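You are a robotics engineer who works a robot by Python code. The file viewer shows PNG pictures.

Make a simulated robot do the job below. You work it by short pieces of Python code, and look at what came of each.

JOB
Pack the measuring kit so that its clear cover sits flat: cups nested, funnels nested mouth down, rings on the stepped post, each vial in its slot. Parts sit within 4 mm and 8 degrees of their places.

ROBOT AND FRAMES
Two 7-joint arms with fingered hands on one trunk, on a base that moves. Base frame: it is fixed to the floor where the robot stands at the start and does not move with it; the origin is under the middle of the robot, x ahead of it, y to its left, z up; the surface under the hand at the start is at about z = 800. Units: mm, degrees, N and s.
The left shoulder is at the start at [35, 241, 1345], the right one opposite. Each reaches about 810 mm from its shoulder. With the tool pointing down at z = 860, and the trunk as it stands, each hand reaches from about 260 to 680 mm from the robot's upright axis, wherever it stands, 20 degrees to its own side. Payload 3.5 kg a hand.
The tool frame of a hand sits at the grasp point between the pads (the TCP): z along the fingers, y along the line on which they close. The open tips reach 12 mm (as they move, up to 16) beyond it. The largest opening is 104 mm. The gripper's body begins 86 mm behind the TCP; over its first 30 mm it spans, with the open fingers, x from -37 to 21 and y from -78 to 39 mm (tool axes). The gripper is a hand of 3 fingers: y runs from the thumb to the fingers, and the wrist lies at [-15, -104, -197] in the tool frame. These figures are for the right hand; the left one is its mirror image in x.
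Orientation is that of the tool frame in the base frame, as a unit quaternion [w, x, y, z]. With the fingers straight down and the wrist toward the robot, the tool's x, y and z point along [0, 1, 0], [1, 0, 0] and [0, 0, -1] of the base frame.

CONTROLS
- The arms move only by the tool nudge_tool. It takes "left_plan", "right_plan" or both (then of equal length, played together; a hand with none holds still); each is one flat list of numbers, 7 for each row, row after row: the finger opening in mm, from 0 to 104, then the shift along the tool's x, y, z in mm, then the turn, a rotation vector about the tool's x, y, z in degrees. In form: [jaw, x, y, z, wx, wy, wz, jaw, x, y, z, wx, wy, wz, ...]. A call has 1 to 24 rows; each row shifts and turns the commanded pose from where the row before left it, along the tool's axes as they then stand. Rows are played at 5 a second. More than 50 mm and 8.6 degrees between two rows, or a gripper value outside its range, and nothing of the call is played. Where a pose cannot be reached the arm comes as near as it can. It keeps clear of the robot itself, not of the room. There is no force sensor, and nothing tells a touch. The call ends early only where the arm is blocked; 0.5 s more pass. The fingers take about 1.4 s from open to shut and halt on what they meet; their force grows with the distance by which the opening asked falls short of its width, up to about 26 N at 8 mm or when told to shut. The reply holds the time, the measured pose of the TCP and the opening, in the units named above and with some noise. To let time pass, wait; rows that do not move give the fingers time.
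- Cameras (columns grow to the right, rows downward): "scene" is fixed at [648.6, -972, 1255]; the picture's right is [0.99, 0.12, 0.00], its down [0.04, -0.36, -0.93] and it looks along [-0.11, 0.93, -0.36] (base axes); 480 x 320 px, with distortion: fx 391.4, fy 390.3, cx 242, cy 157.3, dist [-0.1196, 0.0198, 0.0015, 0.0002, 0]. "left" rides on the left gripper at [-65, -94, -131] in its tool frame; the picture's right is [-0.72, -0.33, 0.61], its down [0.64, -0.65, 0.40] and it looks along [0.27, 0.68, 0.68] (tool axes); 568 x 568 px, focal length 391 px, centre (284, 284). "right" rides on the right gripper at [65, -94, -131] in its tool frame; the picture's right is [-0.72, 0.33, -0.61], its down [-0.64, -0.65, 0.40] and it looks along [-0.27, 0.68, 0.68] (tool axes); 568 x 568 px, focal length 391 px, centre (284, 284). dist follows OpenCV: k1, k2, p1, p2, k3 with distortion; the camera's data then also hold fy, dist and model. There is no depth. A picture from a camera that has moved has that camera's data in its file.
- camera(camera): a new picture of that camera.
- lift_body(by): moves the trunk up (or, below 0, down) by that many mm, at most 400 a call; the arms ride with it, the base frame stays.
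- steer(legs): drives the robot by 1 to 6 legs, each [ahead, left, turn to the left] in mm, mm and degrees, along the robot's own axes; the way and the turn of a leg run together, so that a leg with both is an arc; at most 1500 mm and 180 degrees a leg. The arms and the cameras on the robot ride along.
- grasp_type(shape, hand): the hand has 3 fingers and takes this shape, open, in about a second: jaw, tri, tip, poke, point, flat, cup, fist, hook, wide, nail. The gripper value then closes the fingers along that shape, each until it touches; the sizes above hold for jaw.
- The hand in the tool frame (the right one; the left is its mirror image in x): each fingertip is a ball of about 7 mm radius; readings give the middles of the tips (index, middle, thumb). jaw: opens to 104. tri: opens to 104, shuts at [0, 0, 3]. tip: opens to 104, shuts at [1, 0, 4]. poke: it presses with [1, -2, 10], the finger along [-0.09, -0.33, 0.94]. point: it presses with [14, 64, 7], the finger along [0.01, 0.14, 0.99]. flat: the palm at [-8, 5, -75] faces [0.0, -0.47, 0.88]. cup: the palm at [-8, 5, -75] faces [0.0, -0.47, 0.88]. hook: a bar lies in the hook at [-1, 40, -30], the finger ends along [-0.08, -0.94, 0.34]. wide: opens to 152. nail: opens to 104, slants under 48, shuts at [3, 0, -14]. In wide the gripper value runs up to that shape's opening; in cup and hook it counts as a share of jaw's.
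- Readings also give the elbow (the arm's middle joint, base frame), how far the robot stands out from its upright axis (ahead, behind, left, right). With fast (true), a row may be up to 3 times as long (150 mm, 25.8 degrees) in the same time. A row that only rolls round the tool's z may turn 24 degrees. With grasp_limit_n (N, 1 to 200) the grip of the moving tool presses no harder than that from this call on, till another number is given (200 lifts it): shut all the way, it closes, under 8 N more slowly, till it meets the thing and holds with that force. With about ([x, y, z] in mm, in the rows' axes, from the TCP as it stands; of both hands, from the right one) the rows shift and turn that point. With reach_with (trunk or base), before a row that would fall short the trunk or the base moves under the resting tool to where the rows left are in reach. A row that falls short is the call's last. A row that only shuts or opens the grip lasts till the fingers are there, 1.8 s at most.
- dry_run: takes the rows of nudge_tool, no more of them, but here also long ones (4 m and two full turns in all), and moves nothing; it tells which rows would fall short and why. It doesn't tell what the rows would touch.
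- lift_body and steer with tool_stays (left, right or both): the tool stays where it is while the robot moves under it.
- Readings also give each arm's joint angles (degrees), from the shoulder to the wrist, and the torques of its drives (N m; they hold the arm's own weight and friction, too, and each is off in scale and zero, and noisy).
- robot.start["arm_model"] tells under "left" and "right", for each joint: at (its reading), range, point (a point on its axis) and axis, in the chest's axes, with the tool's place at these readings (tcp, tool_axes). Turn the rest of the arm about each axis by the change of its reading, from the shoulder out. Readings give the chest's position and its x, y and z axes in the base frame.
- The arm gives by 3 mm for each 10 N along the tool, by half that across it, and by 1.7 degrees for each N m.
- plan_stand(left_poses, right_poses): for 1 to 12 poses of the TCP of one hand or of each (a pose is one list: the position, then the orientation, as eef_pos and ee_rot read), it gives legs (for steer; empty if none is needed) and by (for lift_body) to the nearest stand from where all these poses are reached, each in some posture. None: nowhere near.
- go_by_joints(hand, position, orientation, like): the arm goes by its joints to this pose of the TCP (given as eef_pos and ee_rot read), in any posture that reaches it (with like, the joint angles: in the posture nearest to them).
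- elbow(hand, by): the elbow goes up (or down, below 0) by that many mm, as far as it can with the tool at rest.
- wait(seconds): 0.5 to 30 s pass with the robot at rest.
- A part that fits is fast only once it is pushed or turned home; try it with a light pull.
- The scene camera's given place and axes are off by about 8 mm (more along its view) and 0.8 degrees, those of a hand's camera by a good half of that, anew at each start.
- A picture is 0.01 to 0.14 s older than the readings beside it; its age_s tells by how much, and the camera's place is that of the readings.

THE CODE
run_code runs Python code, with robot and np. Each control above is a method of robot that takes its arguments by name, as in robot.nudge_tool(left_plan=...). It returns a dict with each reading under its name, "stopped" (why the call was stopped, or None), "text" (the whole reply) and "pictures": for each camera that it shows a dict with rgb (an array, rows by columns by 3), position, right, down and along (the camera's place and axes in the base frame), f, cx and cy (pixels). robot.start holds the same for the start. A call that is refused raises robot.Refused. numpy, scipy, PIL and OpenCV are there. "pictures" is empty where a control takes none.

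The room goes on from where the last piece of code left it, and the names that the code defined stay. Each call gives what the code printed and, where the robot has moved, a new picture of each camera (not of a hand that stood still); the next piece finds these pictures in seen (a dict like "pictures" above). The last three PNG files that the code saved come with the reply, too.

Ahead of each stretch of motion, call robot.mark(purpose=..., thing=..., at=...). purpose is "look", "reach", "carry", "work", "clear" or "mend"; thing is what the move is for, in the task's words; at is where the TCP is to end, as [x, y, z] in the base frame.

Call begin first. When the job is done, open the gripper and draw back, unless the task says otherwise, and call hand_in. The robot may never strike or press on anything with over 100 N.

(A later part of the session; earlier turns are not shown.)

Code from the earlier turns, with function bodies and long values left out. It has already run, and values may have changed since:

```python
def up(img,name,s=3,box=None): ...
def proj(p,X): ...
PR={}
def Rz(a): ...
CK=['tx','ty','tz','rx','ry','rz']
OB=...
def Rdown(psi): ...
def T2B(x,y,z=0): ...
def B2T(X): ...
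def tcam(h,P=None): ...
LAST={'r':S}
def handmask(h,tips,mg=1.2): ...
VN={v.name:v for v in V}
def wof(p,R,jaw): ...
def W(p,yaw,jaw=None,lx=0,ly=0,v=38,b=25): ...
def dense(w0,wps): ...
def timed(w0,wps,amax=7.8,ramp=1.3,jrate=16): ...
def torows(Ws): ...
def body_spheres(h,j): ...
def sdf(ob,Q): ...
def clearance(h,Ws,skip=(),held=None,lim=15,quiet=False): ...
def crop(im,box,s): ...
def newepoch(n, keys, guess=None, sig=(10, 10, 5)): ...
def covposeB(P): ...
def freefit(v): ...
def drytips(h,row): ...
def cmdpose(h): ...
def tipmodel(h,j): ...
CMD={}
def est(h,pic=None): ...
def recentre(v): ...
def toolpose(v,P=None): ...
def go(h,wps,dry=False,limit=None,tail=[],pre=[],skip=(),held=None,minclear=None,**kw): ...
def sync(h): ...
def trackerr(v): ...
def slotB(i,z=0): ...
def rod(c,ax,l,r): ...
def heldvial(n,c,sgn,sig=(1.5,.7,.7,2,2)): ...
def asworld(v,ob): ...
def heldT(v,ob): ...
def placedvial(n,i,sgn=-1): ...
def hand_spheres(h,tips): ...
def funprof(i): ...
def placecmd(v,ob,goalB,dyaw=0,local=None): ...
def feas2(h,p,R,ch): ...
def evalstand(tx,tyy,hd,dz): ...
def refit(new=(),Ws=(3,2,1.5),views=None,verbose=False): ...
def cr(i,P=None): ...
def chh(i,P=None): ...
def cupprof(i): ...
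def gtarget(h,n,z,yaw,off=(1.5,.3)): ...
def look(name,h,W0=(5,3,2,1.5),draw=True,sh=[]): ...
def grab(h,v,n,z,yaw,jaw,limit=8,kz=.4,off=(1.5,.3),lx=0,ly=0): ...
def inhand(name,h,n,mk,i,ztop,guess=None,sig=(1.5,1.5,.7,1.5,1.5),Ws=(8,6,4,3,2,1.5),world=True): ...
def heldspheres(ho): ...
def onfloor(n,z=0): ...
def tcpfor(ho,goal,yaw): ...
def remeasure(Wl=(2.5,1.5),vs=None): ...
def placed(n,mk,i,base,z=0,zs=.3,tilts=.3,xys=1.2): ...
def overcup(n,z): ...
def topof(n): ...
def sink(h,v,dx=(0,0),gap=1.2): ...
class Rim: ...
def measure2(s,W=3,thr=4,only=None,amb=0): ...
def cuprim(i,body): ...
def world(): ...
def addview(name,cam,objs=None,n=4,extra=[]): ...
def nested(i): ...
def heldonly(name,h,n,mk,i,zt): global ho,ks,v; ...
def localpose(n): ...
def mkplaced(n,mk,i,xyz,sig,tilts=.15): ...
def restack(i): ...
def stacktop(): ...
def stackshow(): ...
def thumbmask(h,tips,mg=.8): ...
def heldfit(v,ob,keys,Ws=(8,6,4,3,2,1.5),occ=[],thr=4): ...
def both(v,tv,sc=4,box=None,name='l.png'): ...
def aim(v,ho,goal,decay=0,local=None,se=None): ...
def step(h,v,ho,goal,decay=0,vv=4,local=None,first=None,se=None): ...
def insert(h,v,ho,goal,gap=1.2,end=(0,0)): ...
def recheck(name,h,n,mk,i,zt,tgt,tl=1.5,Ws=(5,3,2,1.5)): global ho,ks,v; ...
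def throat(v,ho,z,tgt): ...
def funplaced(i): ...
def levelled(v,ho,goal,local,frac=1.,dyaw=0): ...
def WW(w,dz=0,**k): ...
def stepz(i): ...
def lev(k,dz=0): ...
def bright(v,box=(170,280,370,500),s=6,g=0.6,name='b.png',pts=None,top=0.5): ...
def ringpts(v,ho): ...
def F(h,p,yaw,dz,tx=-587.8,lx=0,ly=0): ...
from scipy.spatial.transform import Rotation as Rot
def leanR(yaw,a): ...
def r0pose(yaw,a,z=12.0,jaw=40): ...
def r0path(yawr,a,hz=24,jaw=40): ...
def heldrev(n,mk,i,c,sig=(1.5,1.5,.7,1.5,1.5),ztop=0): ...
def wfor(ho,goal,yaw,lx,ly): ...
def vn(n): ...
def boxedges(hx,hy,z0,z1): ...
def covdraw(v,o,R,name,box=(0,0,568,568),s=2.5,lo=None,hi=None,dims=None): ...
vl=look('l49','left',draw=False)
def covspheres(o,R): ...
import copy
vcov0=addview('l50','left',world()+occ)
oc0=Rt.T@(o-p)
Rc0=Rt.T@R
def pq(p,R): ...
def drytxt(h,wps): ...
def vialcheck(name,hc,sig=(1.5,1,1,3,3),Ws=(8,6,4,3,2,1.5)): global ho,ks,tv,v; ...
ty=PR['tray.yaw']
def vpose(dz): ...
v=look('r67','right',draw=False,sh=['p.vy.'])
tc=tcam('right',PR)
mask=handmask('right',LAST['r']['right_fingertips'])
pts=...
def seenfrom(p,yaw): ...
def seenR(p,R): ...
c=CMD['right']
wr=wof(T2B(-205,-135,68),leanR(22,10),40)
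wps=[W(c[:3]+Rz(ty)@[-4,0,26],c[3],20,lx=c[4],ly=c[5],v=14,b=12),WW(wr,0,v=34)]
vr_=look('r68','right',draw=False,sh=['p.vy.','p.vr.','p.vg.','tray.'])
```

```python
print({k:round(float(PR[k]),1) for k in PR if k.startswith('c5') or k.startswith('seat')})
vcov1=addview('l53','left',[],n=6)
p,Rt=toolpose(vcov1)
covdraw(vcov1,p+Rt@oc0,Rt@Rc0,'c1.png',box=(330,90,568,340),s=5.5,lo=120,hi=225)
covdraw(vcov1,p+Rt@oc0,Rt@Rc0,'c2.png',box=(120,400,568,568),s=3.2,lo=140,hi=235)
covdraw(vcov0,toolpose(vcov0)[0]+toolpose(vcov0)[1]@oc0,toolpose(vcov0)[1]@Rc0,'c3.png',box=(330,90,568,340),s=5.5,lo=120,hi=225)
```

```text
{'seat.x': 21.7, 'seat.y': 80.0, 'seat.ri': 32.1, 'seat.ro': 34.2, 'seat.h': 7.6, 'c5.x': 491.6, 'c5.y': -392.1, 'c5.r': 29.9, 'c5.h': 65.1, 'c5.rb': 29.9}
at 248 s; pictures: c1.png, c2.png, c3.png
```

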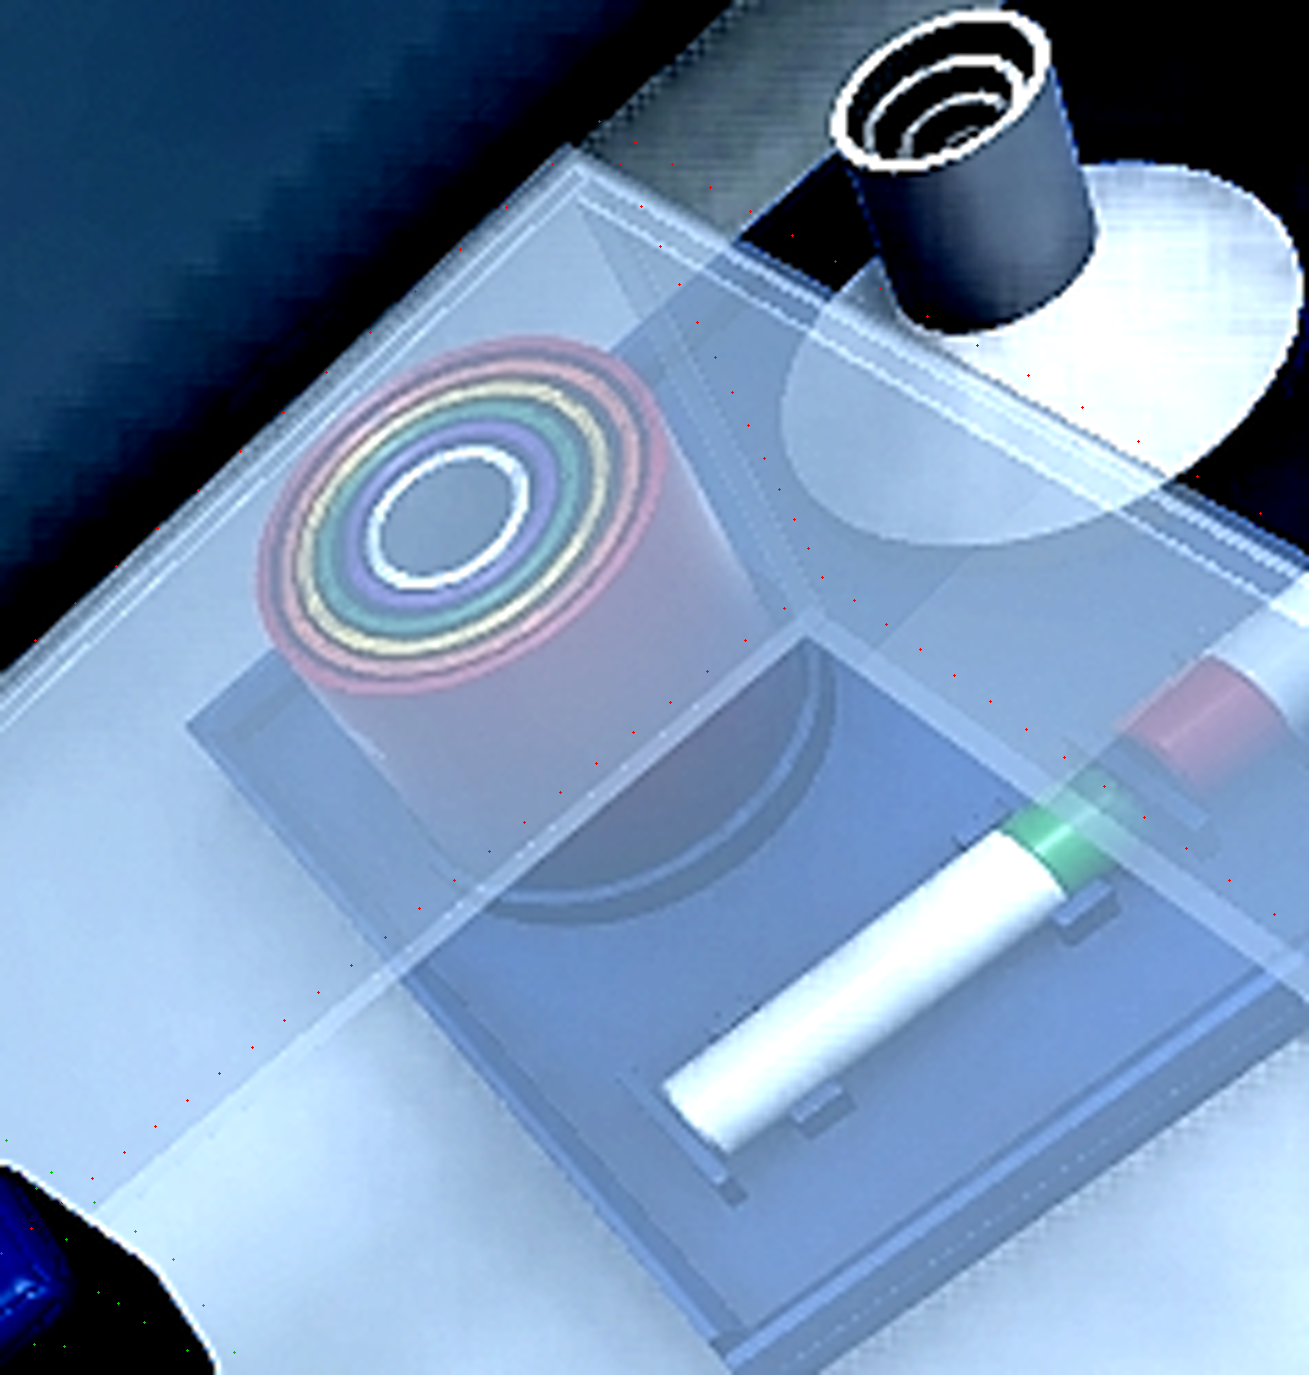

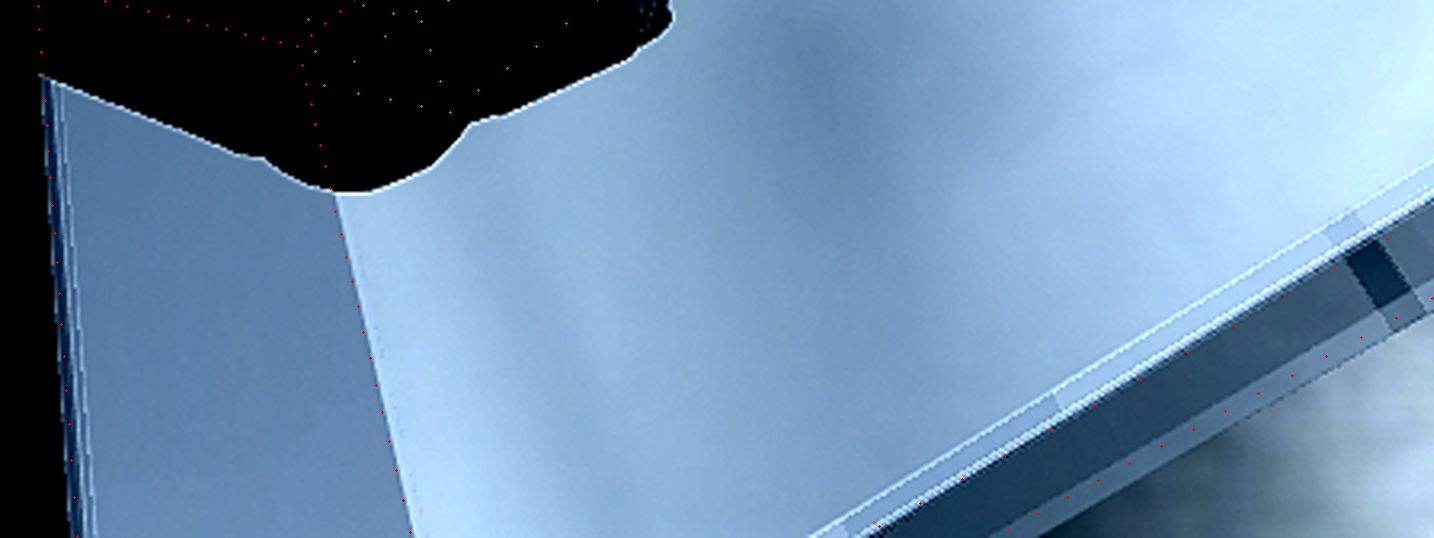

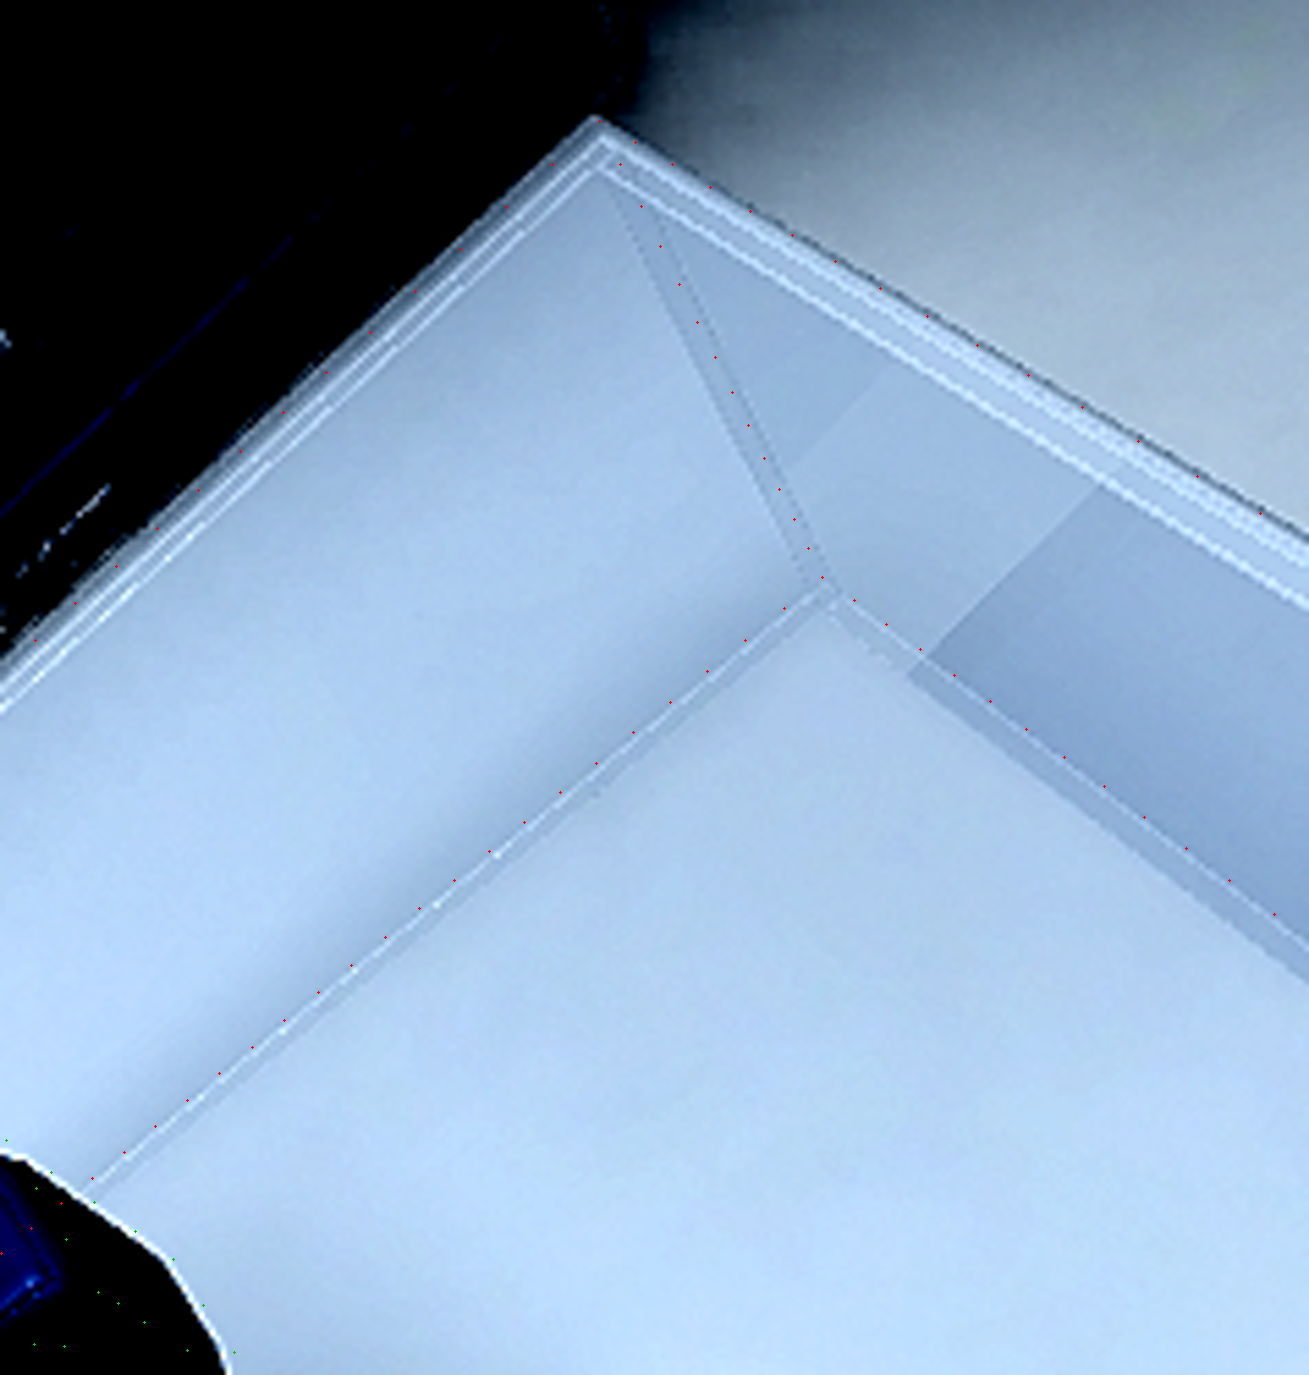

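```python
from scipy.optimize import least_squares
HX,HY,HH=73.2,123.2,73.2
def cedge(s):
    z=HH if s[0]=='t' else 0
    return {'far':([HX,-HY,z],[HX,HY,z]),'near':([-HX,-HY,z],[-HX,HY,z]),'right':([-HX,-HY,z],[HX,-HY,z]),'left':([-HX,HY,z],[HX,HY,z]),
            'vnr':([-HX,-HY,0],[-HX,-HY,HH]),'vfr':([HX,-HY,0],[HX,-HY,HH]),'vnl':([-HX,HY,0],[-HX,HY,HH])}[s[2:]]
def zp(box,s,L): return [((x+.5)/s-.5+box[0],(y+.5)/s-.5+box[1]) for x,y in L]
G0=np.array([0,0,84.])
def covfit(vl,obs,x0=None,verbose=True):
    p,Rt=toolpose(vl)
    def pose(x):
        R=Rc0@Rot.from_rotvec(np.radians(x[3:])).as_matrix(); o=oc0+Rc0@(G0+x[:3])-R@G0; return o,R
    def res(x):
        o,R=pose(x); o=p+Rt@o; R=Rt@R; out=[]
        for vv,e_,P_ in obs:
            a,b=map(np.array,cedge(e_)); X=o+(a+np.linspace(0,1,60)[:,None]*(b-a))@R.T; c_=vv.camera()
            ok=(X-c_['position'])@np.array(c_['along'])>20
            q=np.asarray(proj(c_,X[ok]))[:,:2]
            for u in P_:
                i=min(np.argmin(np.linalg.norm(q-u,axis=1)),len(q)-2); d=q[i+1]-q[i]; d/=np.linalg.norm(d)
                out.append((d[0]*(u[1]-q[i,1])-d[1]*(u[0]-q[i,0]))/0.7)
        return np.r_[out,x[:3]/1.2,x[3:]/4]
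    s=least_squares(res,np.zeros(6) if x0 is None else x0); o,R=pose(s.x)
    if verbose:
        print('x',s.x.round(2),'sd',np.sqrt(np.diag(np.linalg.inv(s.jac.T@s.jac))).round(2),'res px',(s.fun[:-6]*.7).round(1))
        ow,Rw=p+Rt@o,Rt@R
        print('bottom centre T',B2T(ow).round(1),'rot T',Rot.from_matrix(Rz(PR['tray.yaw']).T@Rw).as_rotvec(degrees=True).round(2))
        print('corners',[B2T(ow+Rw@np.array([sx*HX,sy*HY,0])).round(1).tolist() for sx,sy in ((1,1),(1,-1),(-1,-1),(-1,1))])
    return o,R,s.x
b1=(330,90);b2=(120,400)
obs=[(vcov1,'t_far',zp(b1,5.5,[(568,145),(0,672),(330,366)])),(vcov1,'t_right',zp(b1,5.5,[(568,145),(740,243),(1309,553)])),
     (vcov1,'b_far',zp(b1,5.5,[(810,608),(100,1212),(450,903)])),(vcov1,'b_right',zp(b1,5.5,[(810,608),(1309,955)])),
     (vcov1,'t_left',zp(b2,3.2,[(41,75),(72,538)])),(vcov1,'b_left',zp(b2,3.2,[(336,196),(414,538)])),
     (vcov1,'b_near',zp(b2,3.2,[(1045,538),(1434,312)])),(vcov1,'t_near',zp(b2,3.2,[(868,538),(1434,200)]))]
oc,Rc_,xc=covfit(vcov1,obs)
```

```text
x [-0.2   1.29 -0.34 -0.28  1.6   1.23] sd [0.13 0.28 0.2  0.13 0.12 0.13] res px [-0.   1.7  0.7  0.4 -0.1  0.3 -1.6 -1.3  0.1 -1.3 -0.6 -1.  -0.5  1.4  1.2  0.1  0.6  0.2 -0.6]
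bottom centre T [-123.   187.7   98.7] rot T [-0.29  1.58  1.4 ]
corners [[-52.9, 312.6, 96.1], [-46.9, 66.3, 97.2], [-193.2, 62.8, 101.3], [-199.2, 309.1, 100.1]]
at 248 s; pictures: none, as the robot has not moved
```

```python
OB.pop('cov',None); OB.pop('knob',None)
ty=PR['tray.yaw']
def covtarget(oc,Rc_,zb,dx=0,dy=0):
    Rt_=Rz(ty)@Rc_.T; return wof(T2B(dx,dy,zb)-Rt_@oc,Rt_,0)
cs=covspheres(oc,Rc_)
w=covtarget(oc,Rc_,33); print(w,B2T(w[:3]))
wps=[WW(w,64,v=26,b=12),WW(w,0,v=14)]
Ws=go('left',wps+[WW(w,-24,v=10)],dry=True,held=cs)
```

```text
[683.42818364 -88.93000634 921.62915132  12.93956396  -1.60683321   0.10108488   0.        ] [  0.97756567  -4.27925819 120.79879127]
clear: {'tray': (-1.1, 'row 17.0 s93'), 'seat': (8.0, 'row 15.8 s154'), 'slots': (6.9, 'row 15.5 s148'), 'vg': (10.4, 'row 15.5 s148'), 'c5': (11.4, 'row 10.8 s154'), 'c4': (14.7, 'row 15.8 s154'), 'f3': (12.6, 'row 17.0 s23'), 'vy': (14.4, 'row 15.8 s121'), 'table': (8.0, 'row 17.0 s93')}
DRY 17 every row is in reach
at 248 s; pictures: scene
```

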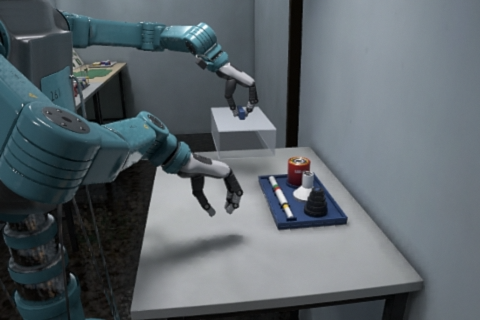

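```python
robot.mark(purpose="carry",thing="cover",at=[float(w[0]),float(w[1]),float(w[2])-23])
go('left',wps,held=cs,minclear=5)
def covviews(tag):
    global vl,vr_
    vl=addview('lc'+tag,'left',[],n=6); vr_=addview('rc'+tag,'right',[],n=6)
    for k in CK: PR[f'v.{vr_.name}.{k}']=PR[f'v.{vr_.name}.{k}']
    return vl,vr_
covviews('1')
p,Rt=toolpose(vl); print(trackerr(vl).round(2))
covdraw(vl,p+Rt@oc,Rt@Rc_,'c1.png',box=(330,90,568,340),s=5.5)
covdraw(vl,p+Rt@oc,Rt@Rc_,'c2.png',box=(120,400,568,568),s=3.2)
covdraw(vr_,p+Rt@oc,Rt@Rc_,'c3.png',box=(0,0,400,330),s=3.4)
```

```text
clear: {'tray': (14.2, 'row 14.0 s118'), 'vg': (14.7, 'row 14.0 s148'), 'c5': (11.4, 'row 10.5 s154'), 'c4': (14.8, 'row 14.0 s154')}
left 14 rows; at [683.9 -89.6 921.3  12.9  -1.7  -0.2  11. ] err [ 0.49 -0.64 -0.35 -0.06 -0.05 -0.26] tips [[-3.8, 11.0, 4.3], [11.8, 11.7, 3.9], [1.1, -14.3, 1.9]] q [82.3, -7.8, -84.8, 36.0, 45.6, -56.5, 54.0] elbT [-328.  187.  359.] chest [64.5, -225.2, 1227.9] t 251.2
[ 0.49 -0.64 -0.35 -0.06 -0.05 -0.26]
at 251 s; pictures: scene, left, c1.png, c2.png, c3.png
```

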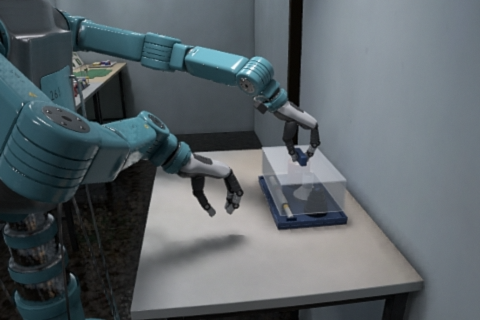

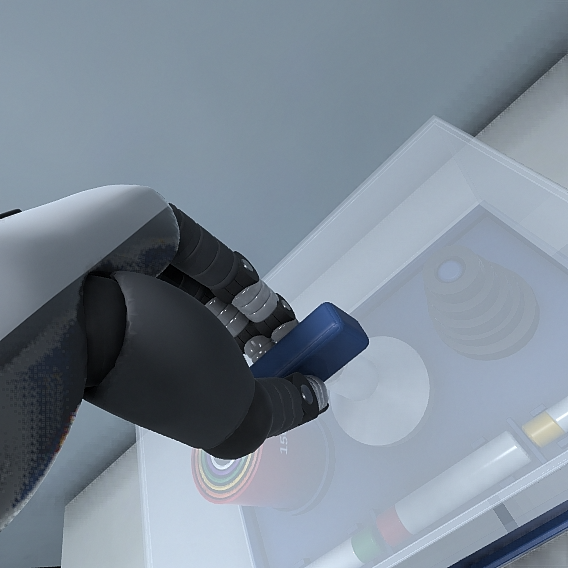

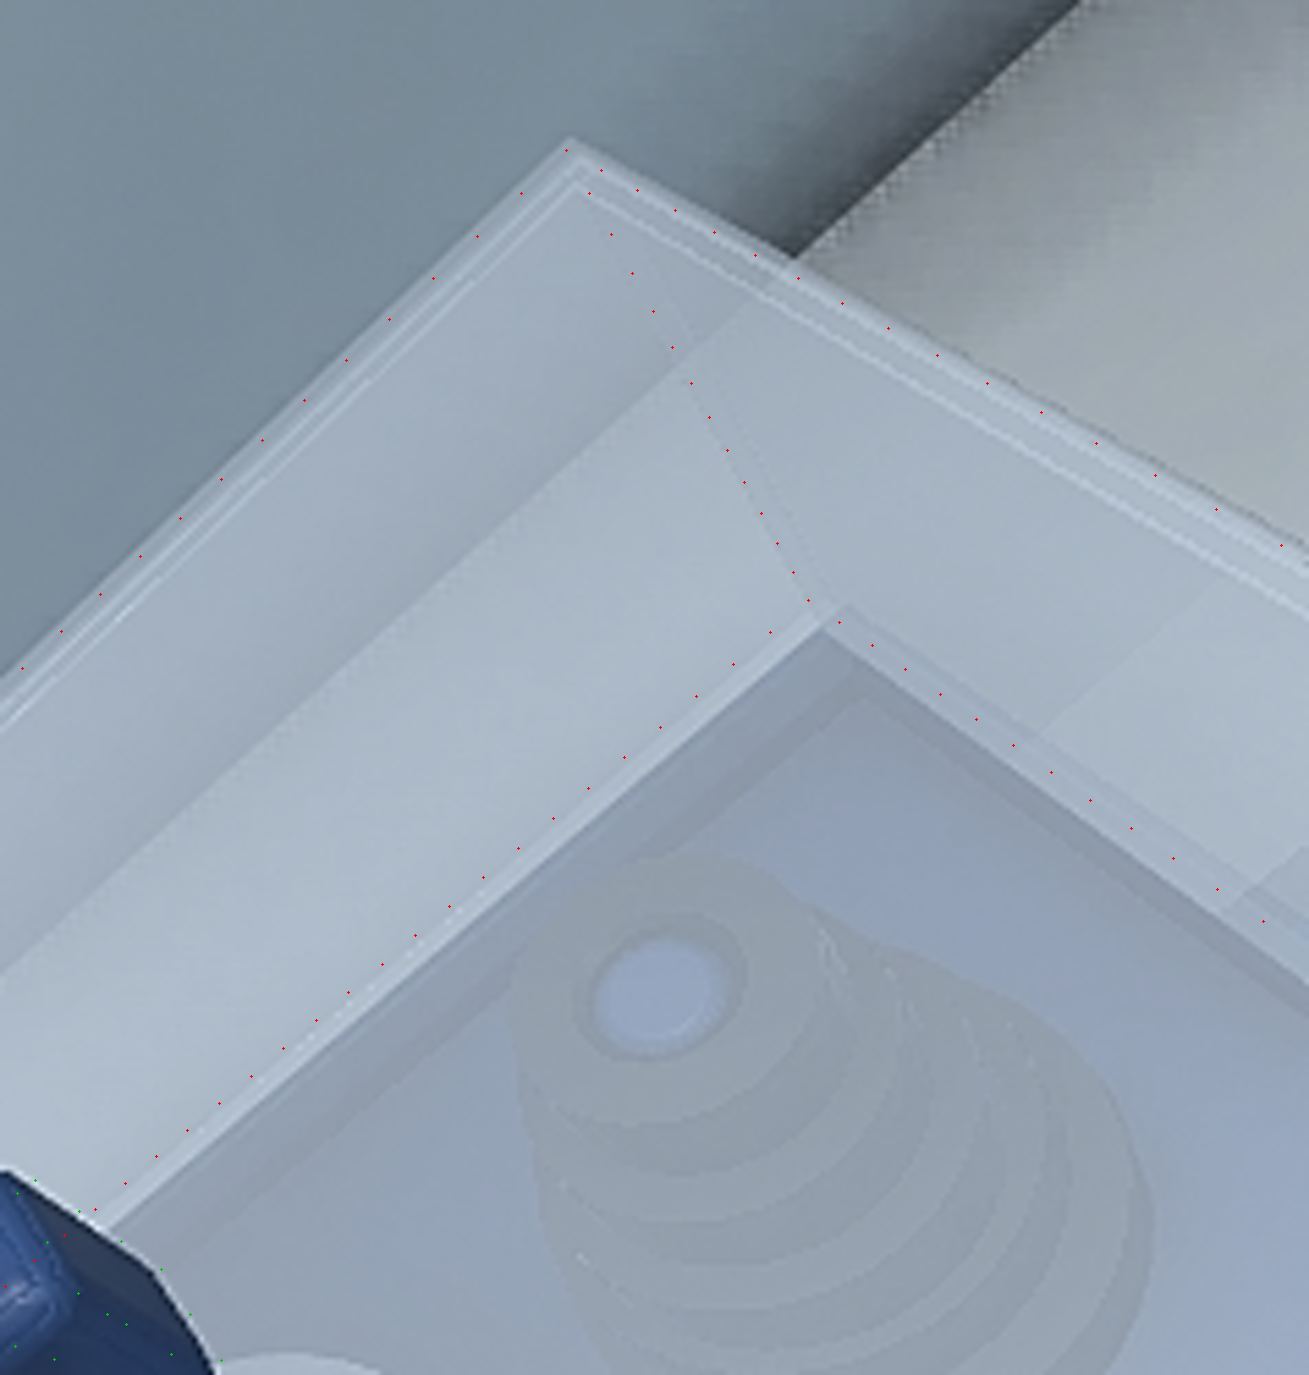

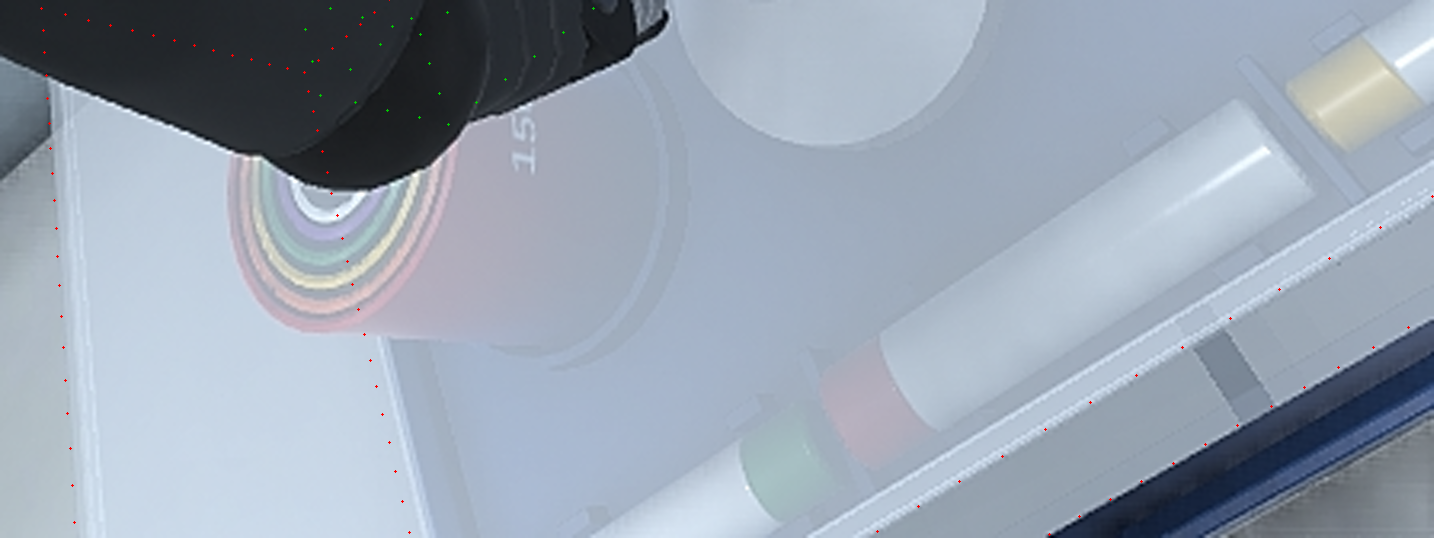

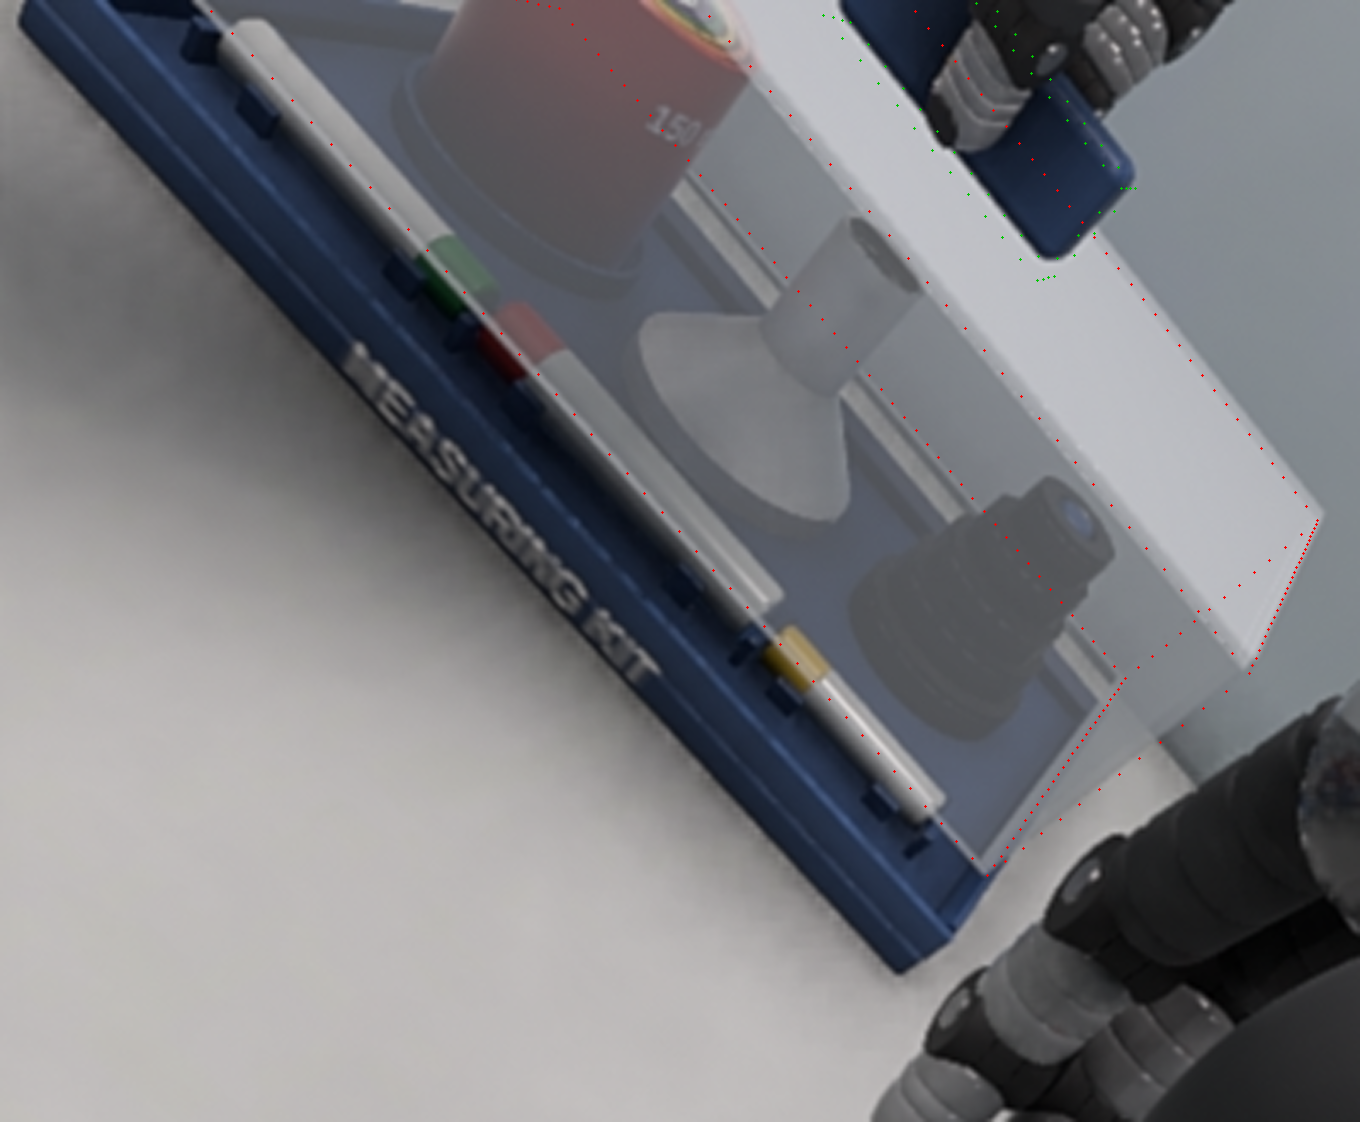

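```python
vR=VN['r68']; b3=(0,0)
obs=[(vl,'t_far',zp(b1,5.5,[(571,136),(0,675)])),(vl,'t_right',zp(b1,5.5,[(571,136),(795,258),(1309,550)])),
     (vl,'b_far',zp(b1,5.5,[(822,606),(100,1208),(455,905)])),(vl,'b_right',zp(b1,5.5,[(826,608),(1309,960)])),
     (vl,'t_left',zp(b2,3.2,[(47,80),(81,538)])),(vl,'b_left',zp(b2,3.2,[(378,340),(420,538)])),
     (vl,'b_near',zp(b2,3.2,[(1047,538),(1434,318)])),(vl,'t_near',zp(b2,3.2,[(862,538),(1434,196)])),
     (vR,'b_near',zp(b3,3.4,[(190,0),(985,876),(768,645)])),(vR,'b_right',zp(b3,3.4,[(985,876),(1122,680)])),
     (vR,'t_right',zp(b3,3.4,[(1249,668),(1324,514)])),(vR,'t_far',zp(b3,3.4,[(1324,514),(1095,232)])),
     (vR,'t_near',zp(b3,3.4,[(1249,668),(922,288)]))]
oc,Rc_,xc=covfit(vl,obs,xc)
vR2=copy.copy(vR); vR2.pic=dict(vR.pic); vR2.pic['rgb']=vr_.pic['rgb']
covdraw(vR2,p+Rt@oc,Rt@Rc_,'c3.png',box=(0,0,400,330),s=3.4)
```

```text
x [-0.09  1.2  -1.32 -0.58  1.41  0.99] sd [0.12 0.21 0.14 0.1  0.09 0.11] res px [ 1.4  2.1  1.2  1.7  0.9 -2.5 -0.5 -0.5 -1.  -2.3 -1.6 -0.7  1.8  0.6 -1.2 -1.3  1.2  1.5 -1.7 -0.6 -2.5 -0.9 -1.4 -0.8  0.1  2.   1.1  0.8 -2. ]
bottom centre T [ 0.8 -1.7 31.7] rot T [-0.56 -0.23 -0.31]
corners [[74.7, 121.1, 30.8], [73.3, -125.3, 33.1], [-73.1, -124.5, 32.6], [-71.7, 121.9, 30.2]]
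at 251 s; pictures: c3.png
```

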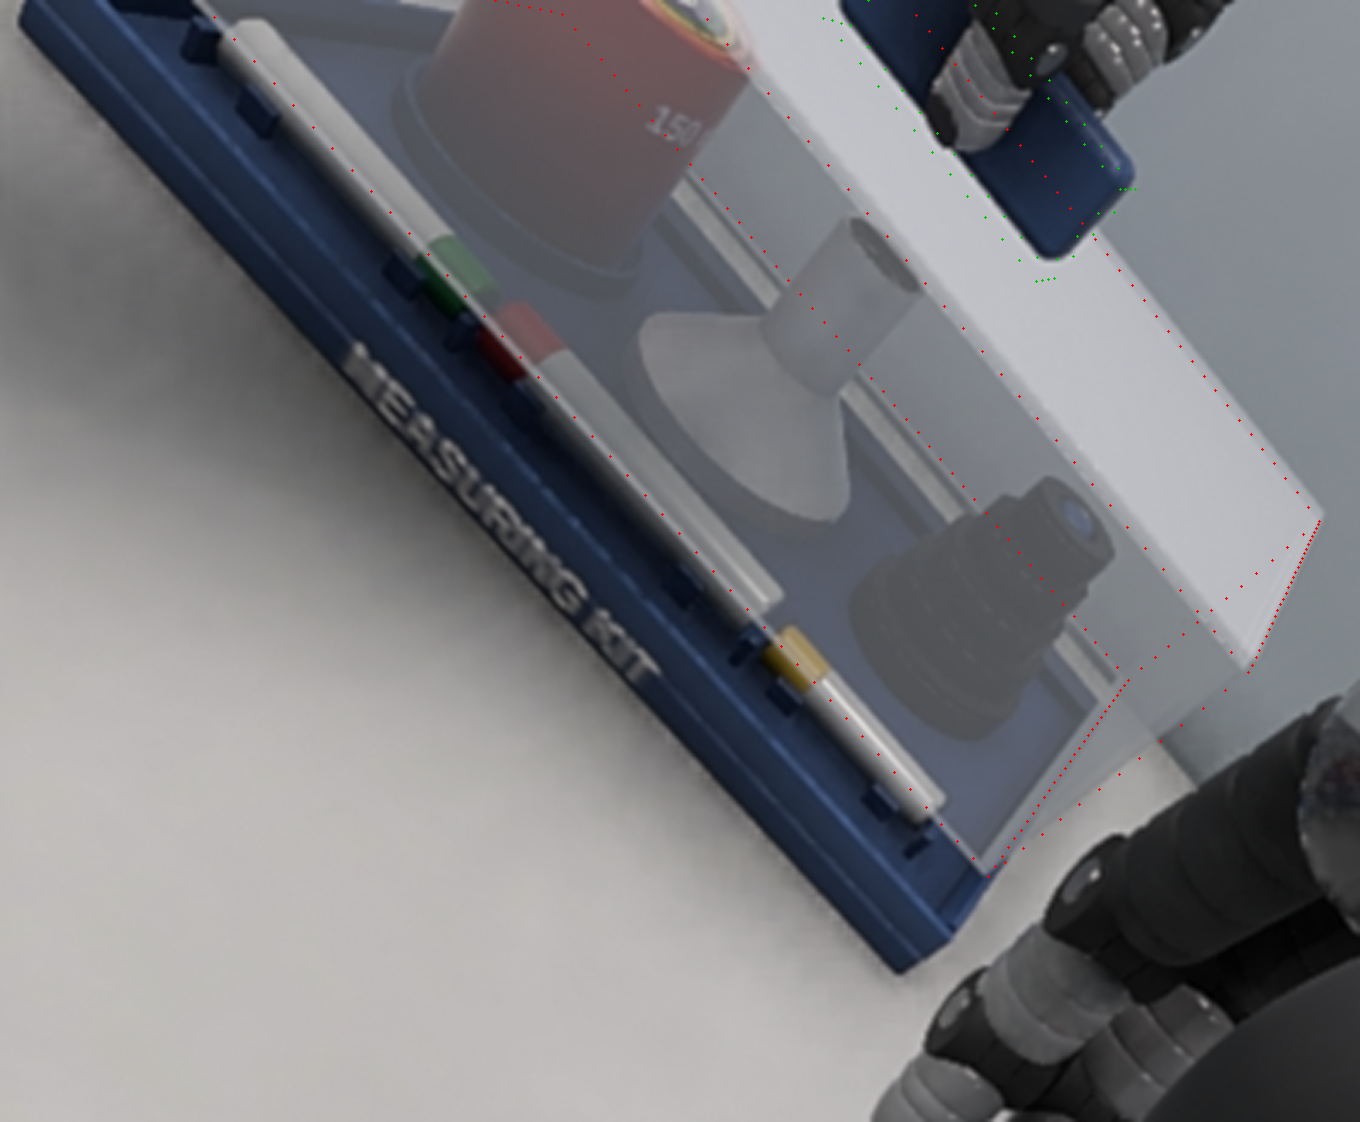

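```python
e=trackerr(vl)
w=covtarget(oc,Rc_,12.0,dx=0.1,dy=-0.3); w[:6]-=0.6*e
print(w,CMD['left'])
go('left',[WW(w,13,v=4,b=2),WW(w,0,v=3.5)],held=covspheres(oc,Rc_))
covviews('2')
p,Rt=toolpose(vl); print(trackerr(vl).round(2))
vR2.pic['rgb']=vr_.pic['rgb']
covdraw(vl,p+Rt@oc,Rt@Rc_,'c1.png',box=(330,90,568,340),s=5.5)
covdraw(vl,p+Rt@oc,Rt@Rc_,'c2.png',box=(120,400,568,568),s=3.2)
covdraw(vR2,p+Rt@oc,Rt@Rc_,'c3.png',box=(0,0,400,330),s=3.4)
print(B2T(p+Rt@oc))
```

```text
[683.19057605 -88.76584034 901.7891196   13.21554756  -1.38760995   0.55004603   0.        ] [683.42818364 -88.93000634 921.62915132  12.93956396  -1.60683321   0.10108488   0.        ]
clear: {'tray': (0.3, 'row 4.8 s88'), 'seat': (8.4, 'row 5.2 s154'), 'slots': (7.3, 'row 5.0 s148'), 'vg': (10.7, 'row 4.0 s148'), 'c5': (10.7, 'row 0.0 s154'), 'c4': (14.1, 'row 0.0 s154'), 'f3': (14.8, 'row 7.0 s99'), 'r4': (14.9, 'row 7.0 s115'), 'vy': (14.0, 'row 5.5 s121'), 'table': (10.9, 'row 7.0 s109')}
left 7 rows; at [684.2 -89.5 901.2  13.1  -1.4   0.6  11. ] err [ 1.04 -0.77 -0.55 -0.09 -0.01  0.04] tips [[-3.8, 11.0, 4.3], [11.8, 11.7, 3.9], [1.1, -14.3, 1.9]] q [80.6, -10.8, -85.0, 30.0, 45.0, -53.9, 52.6] elbT [-331.  168.  350.] chest [64.5, -225.2, 1227.9] t 253.1
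[ 1.04 -0.77 -0.55 -0.09 -0.01  0.04]
[ 0.71844748 -0.54426966 11.6733829 ]
at 253 s; pictures: scene, left, c1.png, c2.png, c3.png
```

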